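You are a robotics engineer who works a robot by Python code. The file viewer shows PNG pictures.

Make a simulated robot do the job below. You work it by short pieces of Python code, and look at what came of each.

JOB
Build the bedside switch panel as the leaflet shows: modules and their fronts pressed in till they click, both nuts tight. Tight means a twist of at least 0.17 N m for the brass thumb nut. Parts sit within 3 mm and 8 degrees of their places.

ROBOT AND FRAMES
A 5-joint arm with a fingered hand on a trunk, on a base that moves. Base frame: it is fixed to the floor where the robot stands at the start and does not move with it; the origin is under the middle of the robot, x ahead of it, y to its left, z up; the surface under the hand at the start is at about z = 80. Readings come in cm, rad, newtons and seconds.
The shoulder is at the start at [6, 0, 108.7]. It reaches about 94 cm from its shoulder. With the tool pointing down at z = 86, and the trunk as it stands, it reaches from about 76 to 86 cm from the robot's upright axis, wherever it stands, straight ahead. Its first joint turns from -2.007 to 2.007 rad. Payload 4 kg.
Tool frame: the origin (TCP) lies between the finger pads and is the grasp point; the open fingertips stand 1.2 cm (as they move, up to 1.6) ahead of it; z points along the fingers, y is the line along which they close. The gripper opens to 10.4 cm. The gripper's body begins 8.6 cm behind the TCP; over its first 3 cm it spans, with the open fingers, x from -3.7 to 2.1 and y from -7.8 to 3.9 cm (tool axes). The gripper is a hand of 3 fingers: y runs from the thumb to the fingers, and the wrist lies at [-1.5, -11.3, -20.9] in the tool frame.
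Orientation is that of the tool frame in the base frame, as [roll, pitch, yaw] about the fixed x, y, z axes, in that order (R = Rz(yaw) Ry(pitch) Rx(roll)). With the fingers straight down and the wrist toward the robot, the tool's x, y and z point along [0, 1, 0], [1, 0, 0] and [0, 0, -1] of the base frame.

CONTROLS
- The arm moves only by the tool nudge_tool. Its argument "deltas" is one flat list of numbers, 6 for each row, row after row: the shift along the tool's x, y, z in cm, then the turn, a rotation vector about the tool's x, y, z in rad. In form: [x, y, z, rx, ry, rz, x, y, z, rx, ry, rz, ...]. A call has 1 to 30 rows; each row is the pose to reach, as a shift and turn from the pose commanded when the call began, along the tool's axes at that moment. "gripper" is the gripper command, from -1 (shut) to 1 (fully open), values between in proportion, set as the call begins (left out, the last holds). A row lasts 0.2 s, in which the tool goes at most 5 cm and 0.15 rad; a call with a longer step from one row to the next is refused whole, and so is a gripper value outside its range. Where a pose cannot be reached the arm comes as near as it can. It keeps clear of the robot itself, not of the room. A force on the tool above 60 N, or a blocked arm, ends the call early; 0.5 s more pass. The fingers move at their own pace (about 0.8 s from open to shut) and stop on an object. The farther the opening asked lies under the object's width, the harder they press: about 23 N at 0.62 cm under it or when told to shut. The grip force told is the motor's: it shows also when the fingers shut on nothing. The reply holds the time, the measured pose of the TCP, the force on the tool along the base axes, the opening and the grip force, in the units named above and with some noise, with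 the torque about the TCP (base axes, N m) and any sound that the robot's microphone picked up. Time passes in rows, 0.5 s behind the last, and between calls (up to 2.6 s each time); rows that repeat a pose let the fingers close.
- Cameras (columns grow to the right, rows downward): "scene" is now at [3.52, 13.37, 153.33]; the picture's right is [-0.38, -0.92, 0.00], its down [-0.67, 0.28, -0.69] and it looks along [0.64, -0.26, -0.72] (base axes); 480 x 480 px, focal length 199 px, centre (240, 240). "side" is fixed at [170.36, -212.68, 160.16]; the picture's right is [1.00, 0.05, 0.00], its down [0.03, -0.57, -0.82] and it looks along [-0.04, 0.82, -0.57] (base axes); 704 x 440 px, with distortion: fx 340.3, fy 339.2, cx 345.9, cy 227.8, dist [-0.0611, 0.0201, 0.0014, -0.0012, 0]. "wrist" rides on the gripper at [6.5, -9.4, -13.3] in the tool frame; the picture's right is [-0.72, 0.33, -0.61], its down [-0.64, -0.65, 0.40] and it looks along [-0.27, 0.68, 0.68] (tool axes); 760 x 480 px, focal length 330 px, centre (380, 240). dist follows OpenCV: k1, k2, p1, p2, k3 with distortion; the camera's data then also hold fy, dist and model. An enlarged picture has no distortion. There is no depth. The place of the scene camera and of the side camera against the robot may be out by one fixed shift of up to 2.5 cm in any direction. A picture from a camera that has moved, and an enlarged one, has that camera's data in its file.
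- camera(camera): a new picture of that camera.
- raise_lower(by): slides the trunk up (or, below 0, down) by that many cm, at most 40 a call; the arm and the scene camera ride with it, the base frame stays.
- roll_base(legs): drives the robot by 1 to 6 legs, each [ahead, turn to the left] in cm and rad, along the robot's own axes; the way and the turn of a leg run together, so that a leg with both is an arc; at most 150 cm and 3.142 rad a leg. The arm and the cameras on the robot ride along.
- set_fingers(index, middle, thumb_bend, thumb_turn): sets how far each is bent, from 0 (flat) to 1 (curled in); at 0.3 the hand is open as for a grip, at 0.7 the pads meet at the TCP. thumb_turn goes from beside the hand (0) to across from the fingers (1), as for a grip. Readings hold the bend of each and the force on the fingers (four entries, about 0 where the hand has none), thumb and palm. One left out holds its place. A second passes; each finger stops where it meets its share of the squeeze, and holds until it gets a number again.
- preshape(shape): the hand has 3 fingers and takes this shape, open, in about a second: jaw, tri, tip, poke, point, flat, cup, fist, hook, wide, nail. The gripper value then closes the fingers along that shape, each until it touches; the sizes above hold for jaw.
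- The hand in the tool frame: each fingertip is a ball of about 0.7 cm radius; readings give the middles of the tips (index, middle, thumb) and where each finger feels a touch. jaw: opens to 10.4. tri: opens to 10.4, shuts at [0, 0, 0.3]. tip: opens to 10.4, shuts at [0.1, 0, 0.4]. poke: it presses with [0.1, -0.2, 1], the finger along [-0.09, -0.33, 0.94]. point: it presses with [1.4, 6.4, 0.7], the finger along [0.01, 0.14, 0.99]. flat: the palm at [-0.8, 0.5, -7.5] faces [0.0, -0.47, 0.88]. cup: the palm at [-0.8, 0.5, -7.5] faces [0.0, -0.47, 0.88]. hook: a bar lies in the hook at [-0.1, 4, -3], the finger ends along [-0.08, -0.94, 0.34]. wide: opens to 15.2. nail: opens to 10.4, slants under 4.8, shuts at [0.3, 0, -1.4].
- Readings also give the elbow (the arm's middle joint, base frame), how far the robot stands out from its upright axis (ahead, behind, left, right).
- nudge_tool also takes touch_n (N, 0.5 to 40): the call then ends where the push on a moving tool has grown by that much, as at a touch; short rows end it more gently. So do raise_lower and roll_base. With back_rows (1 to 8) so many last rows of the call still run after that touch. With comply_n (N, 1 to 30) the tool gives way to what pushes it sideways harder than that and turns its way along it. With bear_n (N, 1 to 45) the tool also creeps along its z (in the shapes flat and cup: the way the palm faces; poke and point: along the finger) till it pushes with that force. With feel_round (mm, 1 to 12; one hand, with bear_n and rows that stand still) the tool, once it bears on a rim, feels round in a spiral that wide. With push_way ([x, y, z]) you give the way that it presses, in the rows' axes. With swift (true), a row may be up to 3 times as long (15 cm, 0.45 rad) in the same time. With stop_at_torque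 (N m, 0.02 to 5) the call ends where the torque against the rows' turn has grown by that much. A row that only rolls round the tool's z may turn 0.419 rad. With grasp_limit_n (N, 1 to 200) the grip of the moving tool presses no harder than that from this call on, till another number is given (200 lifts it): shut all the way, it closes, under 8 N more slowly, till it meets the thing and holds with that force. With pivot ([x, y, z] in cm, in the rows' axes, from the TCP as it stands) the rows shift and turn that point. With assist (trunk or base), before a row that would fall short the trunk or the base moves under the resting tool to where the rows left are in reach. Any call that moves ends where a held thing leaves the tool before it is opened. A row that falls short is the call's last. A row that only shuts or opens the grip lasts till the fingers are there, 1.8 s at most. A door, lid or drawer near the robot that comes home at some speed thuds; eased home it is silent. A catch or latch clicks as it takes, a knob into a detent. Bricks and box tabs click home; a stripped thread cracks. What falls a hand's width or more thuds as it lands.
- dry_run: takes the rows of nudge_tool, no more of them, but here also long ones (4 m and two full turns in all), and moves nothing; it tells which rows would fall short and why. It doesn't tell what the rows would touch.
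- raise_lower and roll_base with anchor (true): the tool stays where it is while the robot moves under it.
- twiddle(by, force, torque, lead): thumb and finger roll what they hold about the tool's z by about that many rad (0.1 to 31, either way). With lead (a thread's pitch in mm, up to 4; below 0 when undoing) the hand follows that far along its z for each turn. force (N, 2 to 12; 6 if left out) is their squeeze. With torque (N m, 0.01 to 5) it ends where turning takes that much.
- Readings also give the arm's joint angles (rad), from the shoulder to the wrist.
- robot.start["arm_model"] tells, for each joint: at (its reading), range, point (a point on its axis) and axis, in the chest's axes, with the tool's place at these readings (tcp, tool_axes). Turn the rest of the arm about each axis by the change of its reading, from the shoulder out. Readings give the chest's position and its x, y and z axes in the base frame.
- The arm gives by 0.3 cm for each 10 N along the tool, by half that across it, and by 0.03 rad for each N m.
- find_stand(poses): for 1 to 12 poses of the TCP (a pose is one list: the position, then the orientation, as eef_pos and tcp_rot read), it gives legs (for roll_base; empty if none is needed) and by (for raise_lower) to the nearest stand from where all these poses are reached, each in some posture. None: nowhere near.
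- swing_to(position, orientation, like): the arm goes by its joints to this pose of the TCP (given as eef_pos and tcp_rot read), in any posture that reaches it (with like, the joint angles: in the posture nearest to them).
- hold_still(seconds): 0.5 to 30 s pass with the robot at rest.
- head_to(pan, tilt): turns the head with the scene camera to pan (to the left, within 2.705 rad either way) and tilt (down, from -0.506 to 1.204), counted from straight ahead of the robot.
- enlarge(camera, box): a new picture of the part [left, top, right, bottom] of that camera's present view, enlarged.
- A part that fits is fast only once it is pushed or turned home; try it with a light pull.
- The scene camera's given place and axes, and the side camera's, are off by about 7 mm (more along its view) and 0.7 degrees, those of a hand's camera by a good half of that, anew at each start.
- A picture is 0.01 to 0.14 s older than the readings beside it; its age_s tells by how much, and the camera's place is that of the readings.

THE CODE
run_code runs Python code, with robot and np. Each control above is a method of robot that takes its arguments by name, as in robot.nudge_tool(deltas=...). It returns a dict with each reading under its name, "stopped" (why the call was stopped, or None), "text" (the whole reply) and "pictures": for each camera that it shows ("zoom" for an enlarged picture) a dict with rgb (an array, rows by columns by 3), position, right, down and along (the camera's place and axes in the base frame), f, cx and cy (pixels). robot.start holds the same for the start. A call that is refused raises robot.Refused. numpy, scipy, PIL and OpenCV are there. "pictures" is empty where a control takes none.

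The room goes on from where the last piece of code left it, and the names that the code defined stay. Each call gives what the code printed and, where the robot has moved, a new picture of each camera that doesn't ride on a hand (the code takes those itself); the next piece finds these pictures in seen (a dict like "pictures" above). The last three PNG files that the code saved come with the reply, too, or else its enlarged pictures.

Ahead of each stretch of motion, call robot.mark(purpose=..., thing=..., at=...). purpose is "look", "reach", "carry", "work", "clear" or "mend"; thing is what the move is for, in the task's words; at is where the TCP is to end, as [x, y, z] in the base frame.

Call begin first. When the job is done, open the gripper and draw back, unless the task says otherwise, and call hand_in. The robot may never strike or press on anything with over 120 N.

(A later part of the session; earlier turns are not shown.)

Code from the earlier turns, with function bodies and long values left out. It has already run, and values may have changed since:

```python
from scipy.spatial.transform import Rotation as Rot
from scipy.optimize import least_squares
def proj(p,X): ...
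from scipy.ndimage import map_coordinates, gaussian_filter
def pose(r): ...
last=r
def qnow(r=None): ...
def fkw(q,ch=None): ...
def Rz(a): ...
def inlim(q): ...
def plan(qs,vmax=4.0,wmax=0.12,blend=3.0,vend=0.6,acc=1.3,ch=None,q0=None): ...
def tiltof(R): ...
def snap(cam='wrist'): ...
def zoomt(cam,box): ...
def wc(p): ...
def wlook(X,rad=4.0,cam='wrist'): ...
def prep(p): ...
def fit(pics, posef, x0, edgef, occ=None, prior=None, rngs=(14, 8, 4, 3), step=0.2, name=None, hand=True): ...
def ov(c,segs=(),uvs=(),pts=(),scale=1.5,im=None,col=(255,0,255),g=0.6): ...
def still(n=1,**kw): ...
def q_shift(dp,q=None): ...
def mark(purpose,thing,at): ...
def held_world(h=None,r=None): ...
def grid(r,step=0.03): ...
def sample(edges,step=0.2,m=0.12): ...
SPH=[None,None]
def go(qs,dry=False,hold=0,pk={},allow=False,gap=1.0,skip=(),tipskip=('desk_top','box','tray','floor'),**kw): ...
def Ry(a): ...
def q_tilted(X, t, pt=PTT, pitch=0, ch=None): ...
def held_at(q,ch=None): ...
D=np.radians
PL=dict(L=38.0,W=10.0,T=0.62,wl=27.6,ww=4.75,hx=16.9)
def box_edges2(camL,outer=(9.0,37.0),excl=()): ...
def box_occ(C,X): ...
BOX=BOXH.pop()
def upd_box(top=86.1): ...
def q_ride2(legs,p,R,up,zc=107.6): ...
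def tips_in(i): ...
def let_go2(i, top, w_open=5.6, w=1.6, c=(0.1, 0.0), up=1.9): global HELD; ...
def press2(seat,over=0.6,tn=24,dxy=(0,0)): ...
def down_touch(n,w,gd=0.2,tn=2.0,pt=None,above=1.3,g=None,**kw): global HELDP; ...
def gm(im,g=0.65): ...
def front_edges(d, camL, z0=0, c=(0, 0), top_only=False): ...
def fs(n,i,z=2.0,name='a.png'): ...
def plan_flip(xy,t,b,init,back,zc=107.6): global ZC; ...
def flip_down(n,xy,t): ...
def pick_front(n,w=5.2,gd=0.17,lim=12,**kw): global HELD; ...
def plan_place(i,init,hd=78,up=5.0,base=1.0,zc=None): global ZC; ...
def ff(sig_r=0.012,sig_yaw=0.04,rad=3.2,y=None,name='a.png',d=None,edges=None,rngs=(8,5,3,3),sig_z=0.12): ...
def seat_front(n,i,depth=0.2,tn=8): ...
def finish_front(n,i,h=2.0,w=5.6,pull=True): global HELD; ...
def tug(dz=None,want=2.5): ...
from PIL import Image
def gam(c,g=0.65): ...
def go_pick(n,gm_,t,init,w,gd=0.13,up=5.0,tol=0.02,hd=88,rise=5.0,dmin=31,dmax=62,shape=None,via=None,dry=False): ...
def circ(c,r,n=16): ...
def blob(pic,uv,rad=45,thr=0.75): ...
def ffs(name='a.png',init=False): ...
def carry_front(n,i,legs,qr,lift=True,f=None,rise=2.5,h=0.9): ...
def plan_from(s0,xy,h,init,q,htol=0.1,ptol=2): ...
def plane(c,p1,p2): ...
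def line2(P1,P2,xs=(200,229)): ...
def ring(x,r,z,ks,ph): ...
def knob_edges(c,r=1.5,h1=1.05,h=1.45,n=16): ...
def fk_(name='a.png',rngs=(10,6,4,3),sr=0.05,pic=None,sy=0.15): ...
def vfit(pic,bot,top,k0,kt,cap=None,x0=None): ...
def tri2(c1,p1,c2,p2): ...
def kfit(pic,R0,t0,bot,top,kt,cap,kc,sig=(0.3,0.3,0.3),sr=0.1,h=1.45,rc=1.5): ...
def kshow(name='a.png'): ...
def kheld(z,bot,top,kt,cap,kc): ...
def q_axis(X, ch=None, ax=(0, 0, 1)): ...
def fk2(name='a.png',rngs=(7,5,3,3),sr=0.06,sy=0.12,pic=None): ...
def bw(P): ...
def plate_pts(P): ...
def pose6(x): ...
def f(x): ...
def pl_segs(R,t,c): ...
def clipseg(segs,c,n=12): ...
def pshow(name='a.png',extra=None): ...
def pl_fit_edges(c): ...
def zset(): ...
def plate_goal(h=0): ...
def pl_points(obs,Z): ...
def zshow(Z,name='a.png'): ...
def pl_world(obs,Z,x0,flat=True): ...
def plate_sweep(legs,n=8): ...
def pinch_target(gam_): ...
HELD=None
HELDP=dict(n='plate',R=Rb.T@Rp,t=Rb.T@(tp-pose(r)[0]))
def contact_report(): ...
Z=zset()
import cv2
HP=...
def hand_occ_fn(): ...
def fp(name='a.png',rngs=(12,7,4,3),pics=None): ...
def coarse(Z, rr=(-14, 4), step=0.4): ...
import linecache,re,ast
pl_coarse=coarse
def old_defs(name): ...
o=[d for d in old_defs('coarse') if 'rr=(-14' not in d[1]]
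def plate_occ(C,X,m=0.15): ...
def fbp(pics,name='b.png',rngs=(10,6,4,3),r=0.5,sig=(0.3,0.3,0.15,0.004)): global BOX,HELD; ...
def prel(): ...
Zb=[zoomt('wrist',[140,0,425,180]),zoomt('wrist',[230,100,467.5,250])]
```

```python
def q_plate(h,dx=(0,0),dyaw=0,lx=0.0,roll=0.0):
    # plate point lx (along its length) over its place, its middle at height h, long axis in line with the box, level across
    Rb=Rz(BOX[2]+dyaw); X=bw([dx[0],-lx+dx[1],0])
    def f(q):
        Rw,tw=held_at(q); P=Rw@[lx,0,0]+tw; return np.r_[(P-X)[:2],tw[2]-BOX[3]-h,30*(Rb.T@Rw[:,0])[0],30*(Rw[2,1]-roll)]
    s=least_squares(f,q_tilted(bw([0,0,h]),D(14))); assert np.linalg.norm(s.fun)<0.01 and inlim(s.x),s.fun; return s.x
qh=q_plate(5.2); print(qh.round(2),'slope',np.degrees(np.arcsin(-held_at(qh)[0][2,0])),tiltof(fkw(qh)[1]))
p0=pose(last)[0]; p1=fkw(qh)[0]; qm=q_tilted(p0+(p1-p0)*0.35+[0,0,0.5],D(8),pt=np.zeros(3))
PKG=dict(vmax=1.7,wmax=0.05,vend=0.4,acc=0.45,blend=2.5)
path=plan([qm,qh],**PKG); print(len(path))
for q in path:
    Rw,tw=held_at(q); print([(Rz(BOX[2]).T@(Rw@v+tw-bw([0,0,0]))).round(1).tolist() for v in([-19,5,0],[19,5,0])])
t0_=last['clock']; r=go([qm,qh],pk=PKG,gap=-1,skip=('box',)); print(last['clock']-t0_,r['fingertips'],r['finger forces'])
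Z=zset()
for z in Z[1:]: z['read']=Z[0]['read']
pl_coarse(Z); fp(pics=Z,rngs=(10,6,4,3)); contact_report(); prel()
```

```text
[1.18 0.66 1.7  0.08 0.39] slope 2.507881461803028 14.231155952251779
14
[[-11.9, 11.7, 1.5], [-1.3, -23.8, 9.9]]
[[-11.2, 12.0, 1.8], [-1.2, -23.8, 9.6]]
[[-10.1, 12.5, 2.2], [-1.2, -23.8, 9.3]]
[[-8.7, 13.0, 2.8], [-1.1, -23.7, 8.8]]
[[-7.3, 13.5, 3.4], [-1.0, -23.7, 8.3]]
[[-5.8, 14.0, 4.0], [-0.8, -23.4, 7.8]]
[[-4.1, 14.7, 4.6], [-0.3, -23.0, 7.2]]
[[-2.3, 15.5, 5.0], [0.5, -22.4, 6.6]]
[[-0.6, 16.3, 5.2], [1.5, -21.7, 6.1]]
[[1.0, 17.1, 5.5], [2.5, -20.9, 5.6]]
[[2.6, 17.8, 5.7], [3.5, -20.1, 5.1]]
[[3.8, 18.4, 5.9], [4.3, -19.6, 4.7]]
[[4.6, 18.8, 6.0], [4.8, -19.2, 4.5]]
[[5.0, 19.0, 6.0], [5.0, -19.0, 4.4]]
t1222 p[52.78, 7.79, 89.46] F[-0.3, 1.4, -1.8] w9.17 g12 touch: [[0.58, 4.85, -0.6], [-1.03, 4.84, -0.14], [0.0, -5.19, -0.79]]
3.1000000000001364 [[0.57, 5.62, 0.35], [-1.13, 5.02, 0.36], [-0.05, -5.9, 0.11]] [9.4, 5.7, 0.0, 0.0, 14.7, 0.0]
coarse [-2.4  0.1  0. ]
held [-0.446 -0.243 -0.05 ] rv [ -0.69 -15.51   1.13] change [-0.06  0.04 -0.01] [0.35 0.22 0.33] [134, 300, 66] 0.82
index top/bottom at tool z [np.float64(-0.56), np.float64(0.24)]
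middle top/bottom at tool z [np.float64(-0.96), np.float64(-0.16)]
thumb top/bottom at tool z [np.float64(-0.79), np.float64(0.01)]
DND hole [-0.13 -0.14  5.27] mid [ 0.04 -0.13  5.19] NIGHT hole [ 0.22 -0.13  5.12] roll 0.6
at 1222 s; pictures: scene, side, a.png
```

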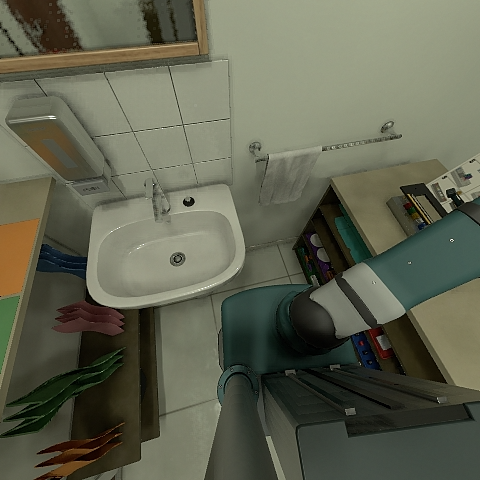

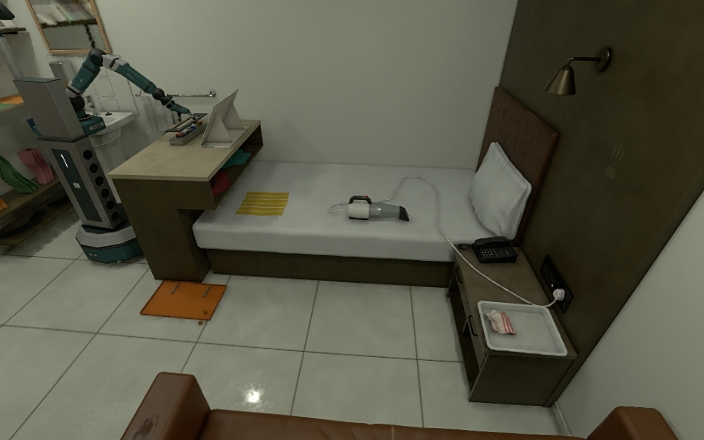

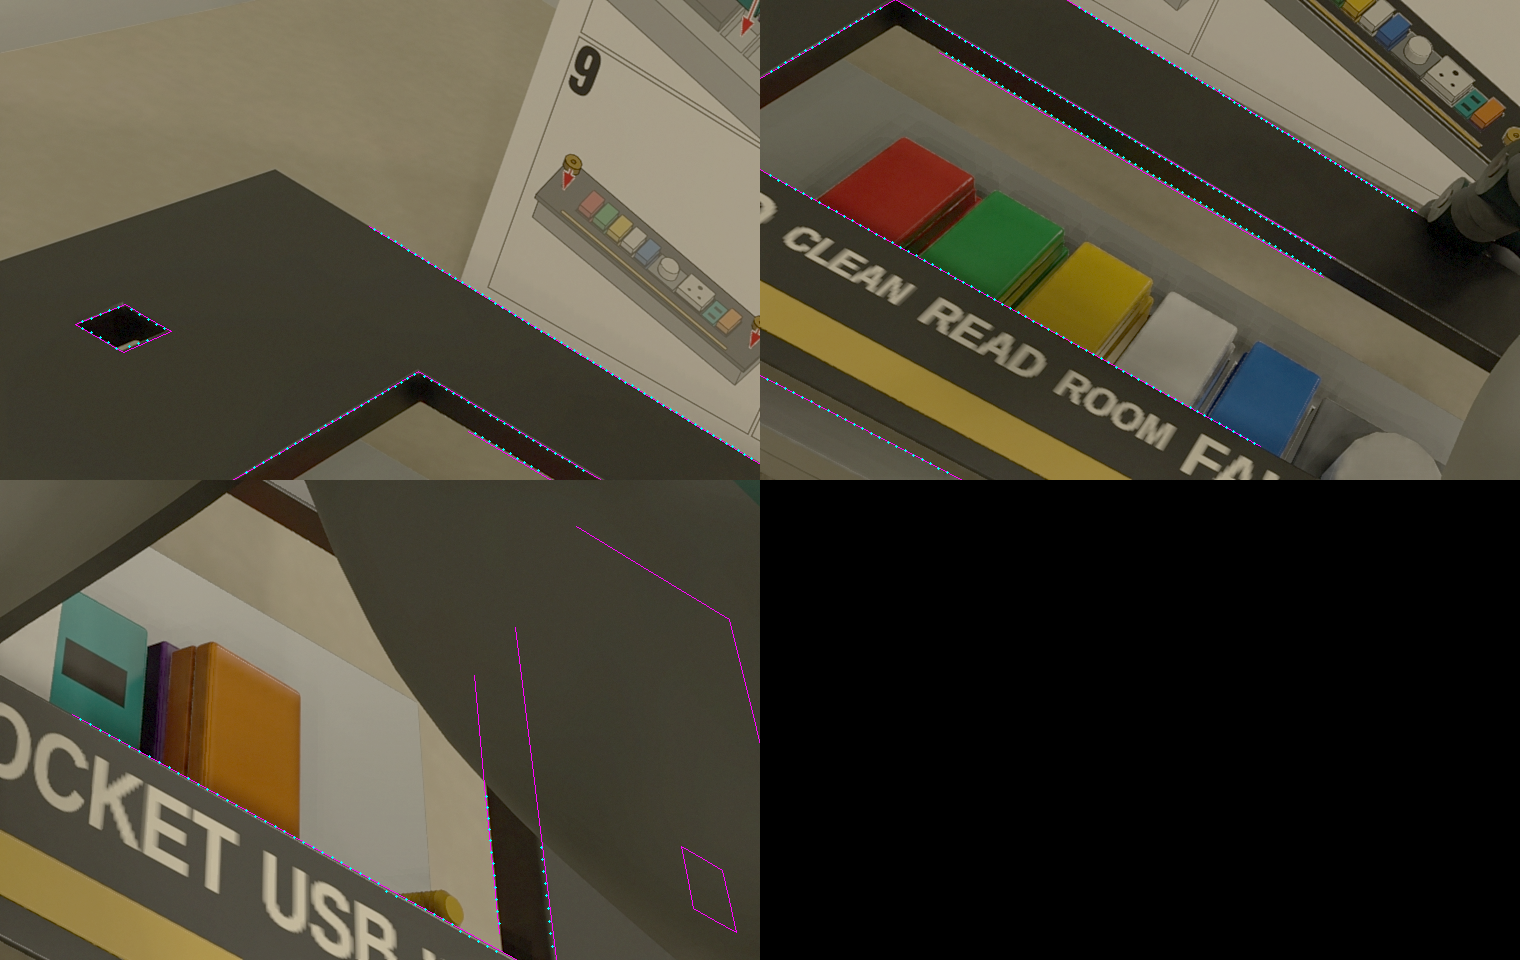

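```python
fbp(Z[1:],r=0.4); prel()
def q_corr(h,gain=1.0,bias=(0,0,0)):
    Rm,tm=held_world(); Rf,tf=held_at(qnow()); dR=Rm@Rf.T; Rb=Rz(BOX[2]+bias[2]); X=bw([bias[0],bias[1],h])
    def f(q):
        Rw,tw=held_at(q); Rw=dR@Rw; tw=tw-tf+tm; return np.r_[tw-X,30*(Rb.T@Rw[:,0])[0],30*Rw[2,1]]
    s=least_squares(f,qnow()); assert np.linalg.norm(s.fun)<0.01 and inlim(s.x),s.fun; return s.x
PKS=dict(vmax=0.7,wmax=0.03,vend=0.2,acc=0.25,blend=0.5)
r=go([q_corr(2.75)],pk=PKS,gap=-1,skip=('box',),hold=1); print(r['fingertips'],r['finger forces'])
Z=zset()
for z in Z[1:]: z['read']=Z[0]['read']
pl_coarse(Z,rr=(-5,2)); fp(pics=Z,rngs=(10,6,4,3)); contact_report(); fbp(Z[1:],r=0.4); prel()
```

```text
box [52.555  7.542 84.017] yaw -4.58 change [ 0.09  0.04 -0.18] [327, 110] 0.9 [0.004 0.003 0.006 0.   ]
DND hole [-0.2  -0.18  5.45] mid [-0.04 -0.18  5.38] NIGHT hole [ 0.12 -0.18  5.31] roll 0.6
t1223 p[52.92, 8.05, 86.69] F[-0.4, 0.0, -2.1] w9.23 g12 touch: [[0.59, 4.66, -0.48], [-1.01, 4.69, -0.18], [0.01, -5.22, -0.85]]
[[0.51, 5.49, 0.42], [-1.15, 4.92, 0.49], [0.02, -5.89, 0.11]] [6.7, 4.5, 0.0, 0.0, 10.9, 0.1]
coarse [ 1.8 -0.1  0. ]
held [-0.406 -0.346 -0.021] rv [ -0.93 -13.92   0.87] change [ 0.04 -0.    0.03] [-0.25 -0.2  -0.22] [142, 289, 70] 0.82
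index top/bottom at tool z [np.float64(-0.54), np.float64(0.26)]
middle top/bottom at tool z [np.float64(-0.9), np.float64(-0.1)]
thumb top/bottom at tool z [np.float64(-0.81), np.float64(-0.01)]
box [52.554  7.567 83.95 ] yaw -4.67 change [-0.    0.03 -0.07] [294, 64] 0.88 [0.007 0.002 0.004 0.001]
DND hole [0.07 0.11 3.34] mid [-0.03  0.12  2.66] NIGHT hole [-0.13  0.14  1.97] roll -0.4
at 1223 s; pictures: scene, side, a.png, b.png
```

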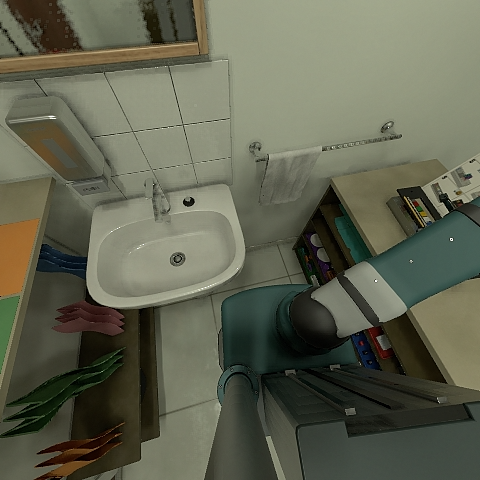

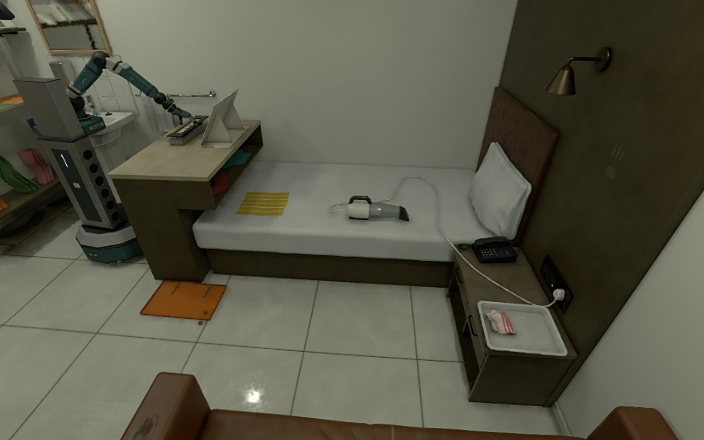

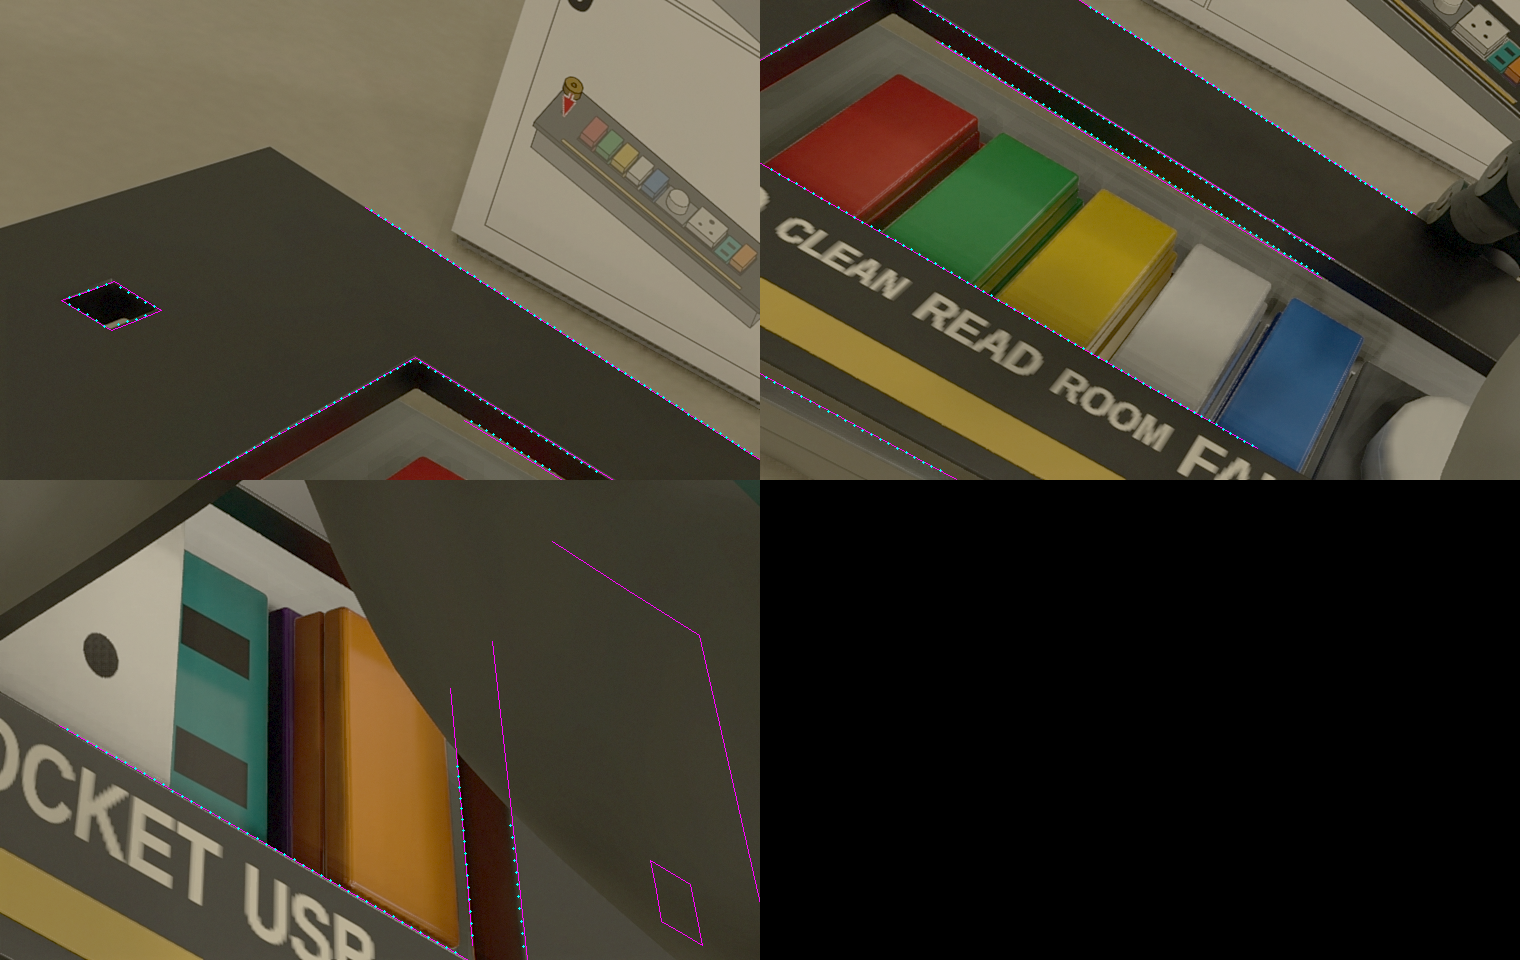

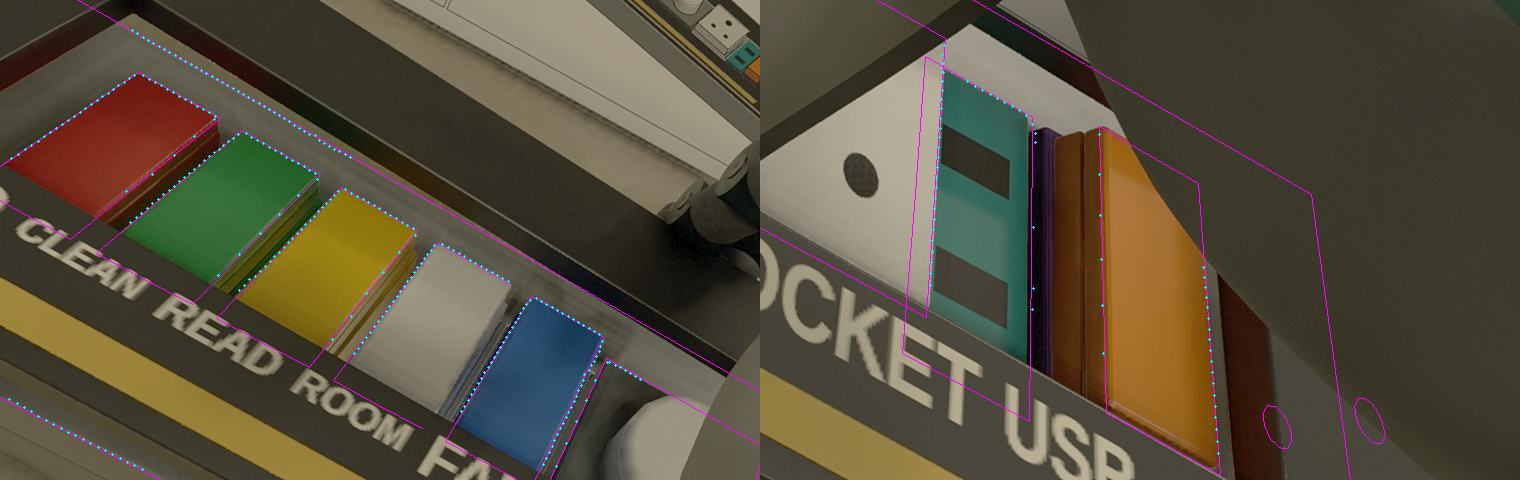

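```python
mark('work','cover plate',bw([0,0,-0.1]))
r=go([q_corr(2.62),q_corr(2.3),q_corr(0.9)],pk=dict(vmax=0.3,wmax=0.02,vend=0.2,acc=0.12,blend=0.05),gap=-1,skip=('box',),touch_n=3.5); print(r['fingertips'],r['finger forces'],r.get('heard'))
Z=zset()
for z in Z[1:]: z['read']=Z[0]['read']
pl_coarse(Z,rr=(-8,8)); fp(pics=Z,rngs=(10,6,4,3)); contact_report(); fbp(Z[1:],r=0.4); prel()
```

```text
t1225 p[52.98, 7.9, 85.12] F[-0.4, 0.0, 0.0] w9.24 g13 touch: [[0.58, 4.78, -0.5], [-1.07, 4.8, -0.09], [-0.01, -5.17, -0.85]]
[[0.56, 5.68, 0.34], [-1.14, 5.0, 0.49], [0.02, -5.87, 0.11]] [9.2, 6.1, 0.0, 0.0, 14.8, 0.1] None
coarse [0.8  0.2  0.16]
held [-0.38  -0.19   0.103] rv [ -0.53 -13.09   0.99] change [ 0.03 -0.04 -0.04] [0.42 0.03 0.08] [147, 259, 64] 0.89
index top/bottom at tool z [np.float64(-0.48), np.float64(0.32)]
middle top/bottom at tool z [np.float64(-0.81), np.float64(-0.01)]
thumb top/bottom at tool z [np.float64(-0.67), np.float64(0.14)]
box [52.661  7.553 84.136] yaw -4.46 change [ 0.11 -0.01  0.19] [258, 57] 0.89 [0.004 0.002 0.003 0.   ]
DND hole [0.22 0.01 1.7 ] mid [0.09 0.03 0.79] NIGHT hole [-0.03  0.06 -0.12] roll 0.6
at 1225 s; pictures: scene, side, a.png, b.png
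```

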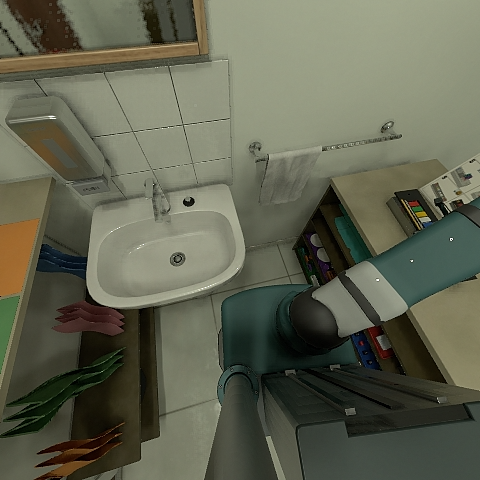

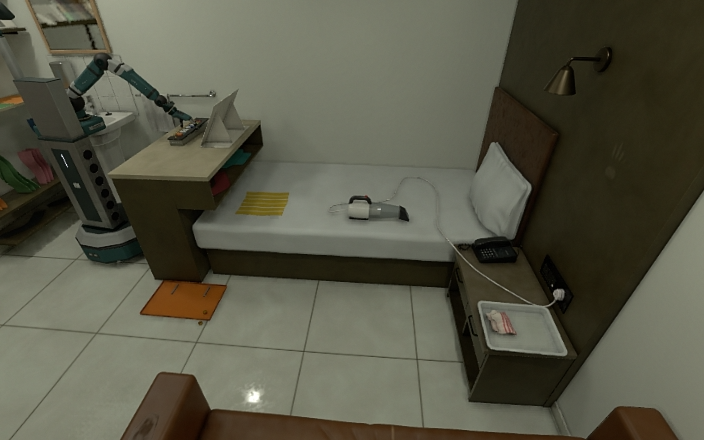

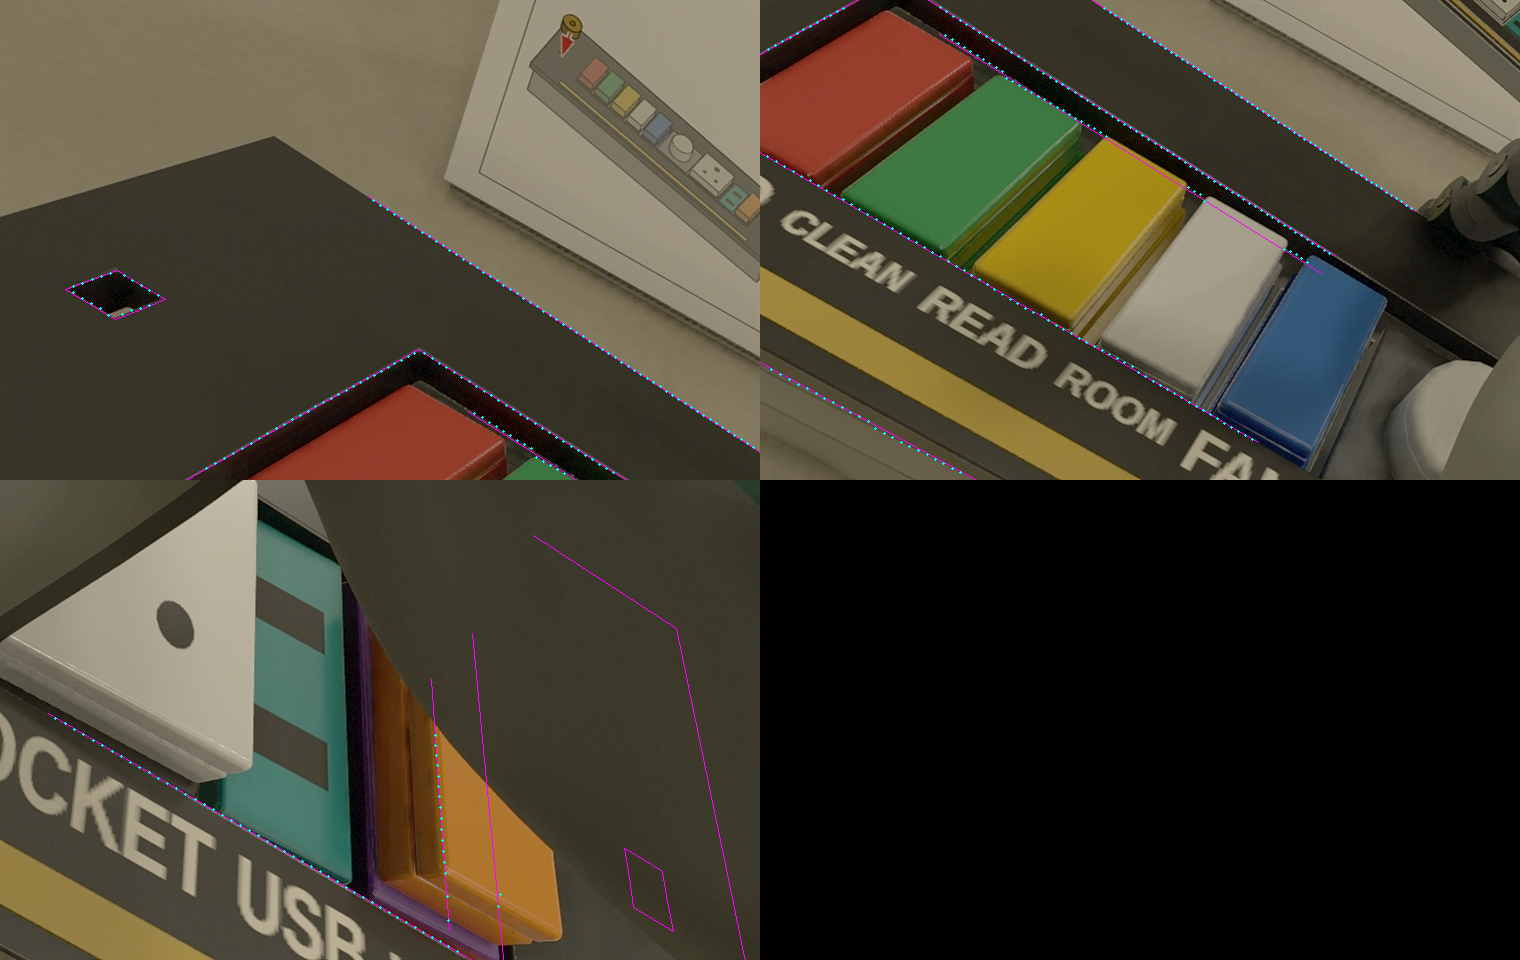

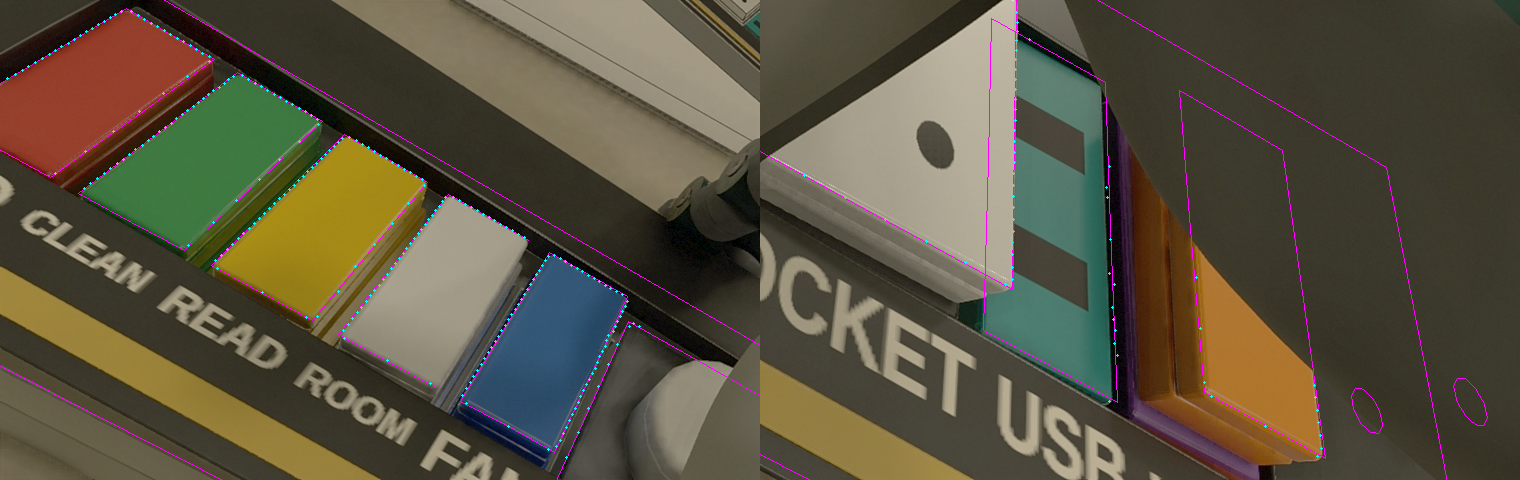

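```python
r=go([q_corr(0.85,bias=(-0.03,0,0.002)),q_corr(0.75,bias=(-0.03,0,0.002)),q_corr(0.0,bias=(-0.02,0,0.001))],pk=dict(vmax=0.2,wmax=0.01,vend=0.15,acc=0.1,blend=0.05),gap=-1,skip=('box',),touch_n=3.5); print(r['fingertips'],r['finger forces'],r.get('heard'))
Z=zset()
for z in Z[1:]: z['read']=Z[0]['read']
pl_coarse(Z,rr=(-8,4)); fp(pics=Z,rngs=(10,6,4,3)); fbp(Z[1:],r=0.4); prel()
```

```text
t1228 p[52.88, 7.81, 84.4] F[0.0, -0.6, -1.7] w9.30 g12 touch: [[0.52, 4.71, -0.52], [-0.97, 4.62, -0.1], [-0.03, -5.3, -0.64]]
[[0.6, 5.57, 0.41], [-1.05, 4.86, 0.54], [0.04, -6.01, 0.1]] [7.0, 5.3, 0.0, 0.1, 10.6, 0.1] None
coarse [-2.4 -0.1  0. ]
held [-0.396 -0.288  0.069] rv [ -0.55 -15.65   0.9 ] change [-0.02  0.   -0.03] [-0.06 -0.16 -0.09] [89, 184, 58] 0.93
box [52.603  7.521 84.225] yaw -4.54 change [-0.06 -0.03  0.09] [251, 48] 0.89 [0.004 0.002 0.003 0.   ]
DND hole [-0.13 -0.05 -0.05] mid [-0.04 -0.05  0.01] NIGHT hole [ 0.05 -0.05  0.08] roll -0.2
at 1228 s; pictures: scene, side, a.png, b.png
```

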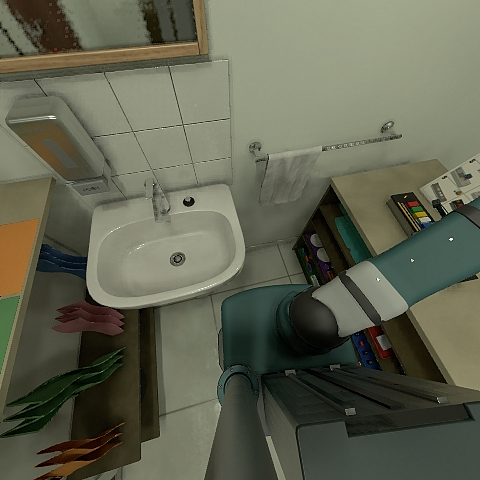

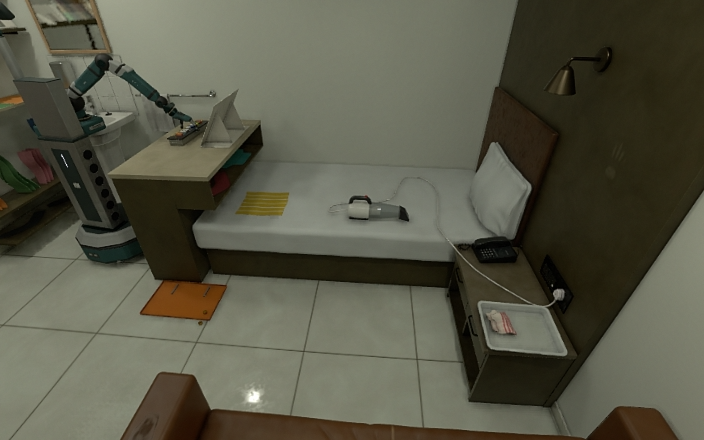

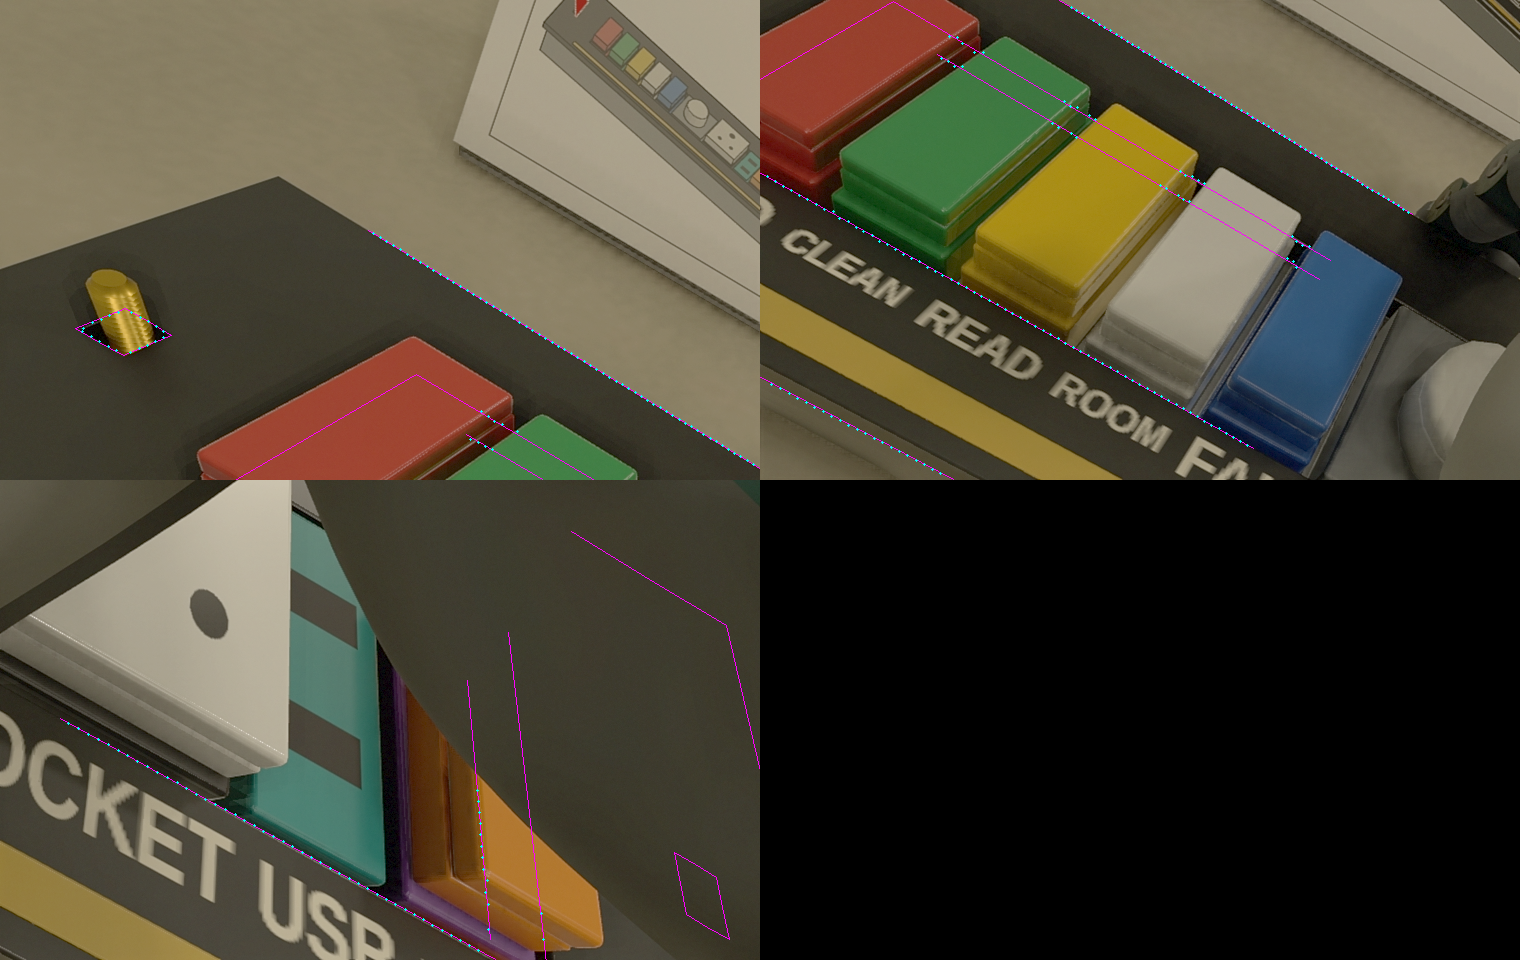

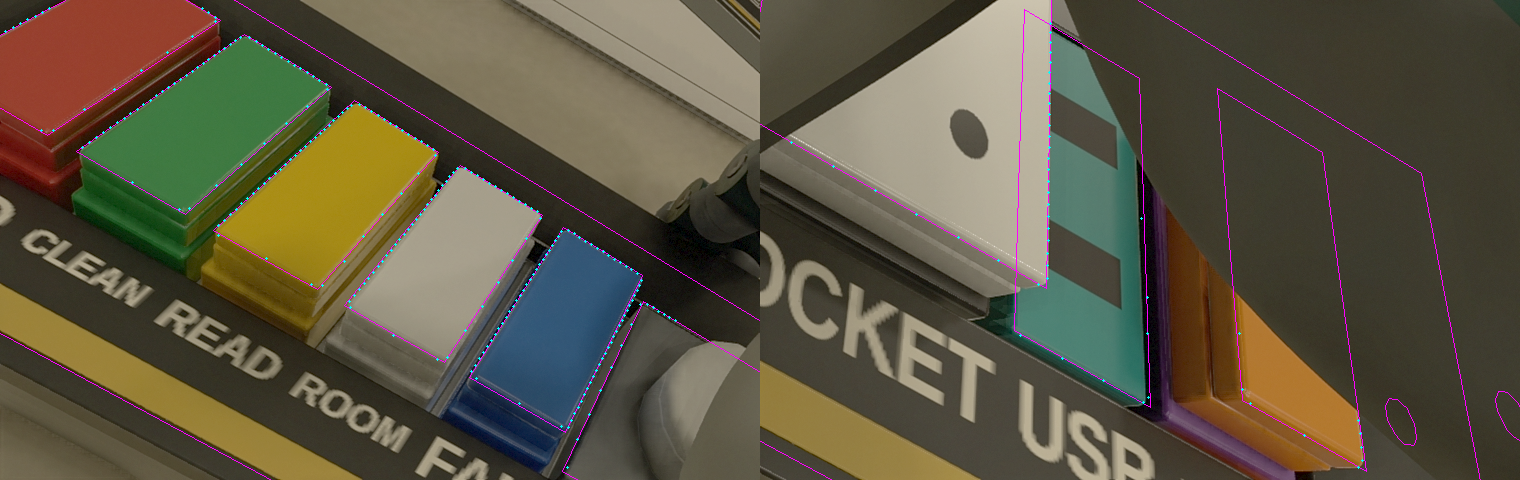

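```python
import inspect
p0=pose(last)[0]
mark('clear','cover plate',p0+[0,0,9])
r=still(2,gripper=0.65); print(r['fingertips'],r['finger forces'])
HELD=None; LOADS=np.zeros((0,4)); SPH[1]=None
assert max(r['finger forces'])<1.5 and r['width']>11.3
qe=q_shift([0,0,9]); pe=fkw(qe)[0]
r=go([q_shift([0,0,1.0]),qe],pk=dict(vmax=3,vend=1.0,acc=0.6),gap=-9,skip=('box',))
print(np.linalg.norm(pose(r)[0]-pe))
w1=snap('wrist'); Image.fromarray(gm(w1['rgb'])).save('w1.png')
s1=wlook(np.array([bw([0,-19,1]),bw([0,19,1])]),6,'scene'); Image.fromarray(gm(s1['rgb'])).save('s1.png')
```

```text
t1229 p[52.83, 7.82, 84.37] F[0.3, 0.08, -0.61] w12.51 g0
[[0.6, 6.94, -0.32], [-1.07, 7.05, -0.32], [0.0, -6.99, -0.3]] [0.0, 0.0, 0.1, 0.1, 0.0, 0.1]
t1231 p[52.73, 7.96, 93.32] F[-0.9, 0.5, -0.3] w12.51 g0
0.17916472867170796
at 1231 s; pictures: scene, side, w1.png, s1.png
```

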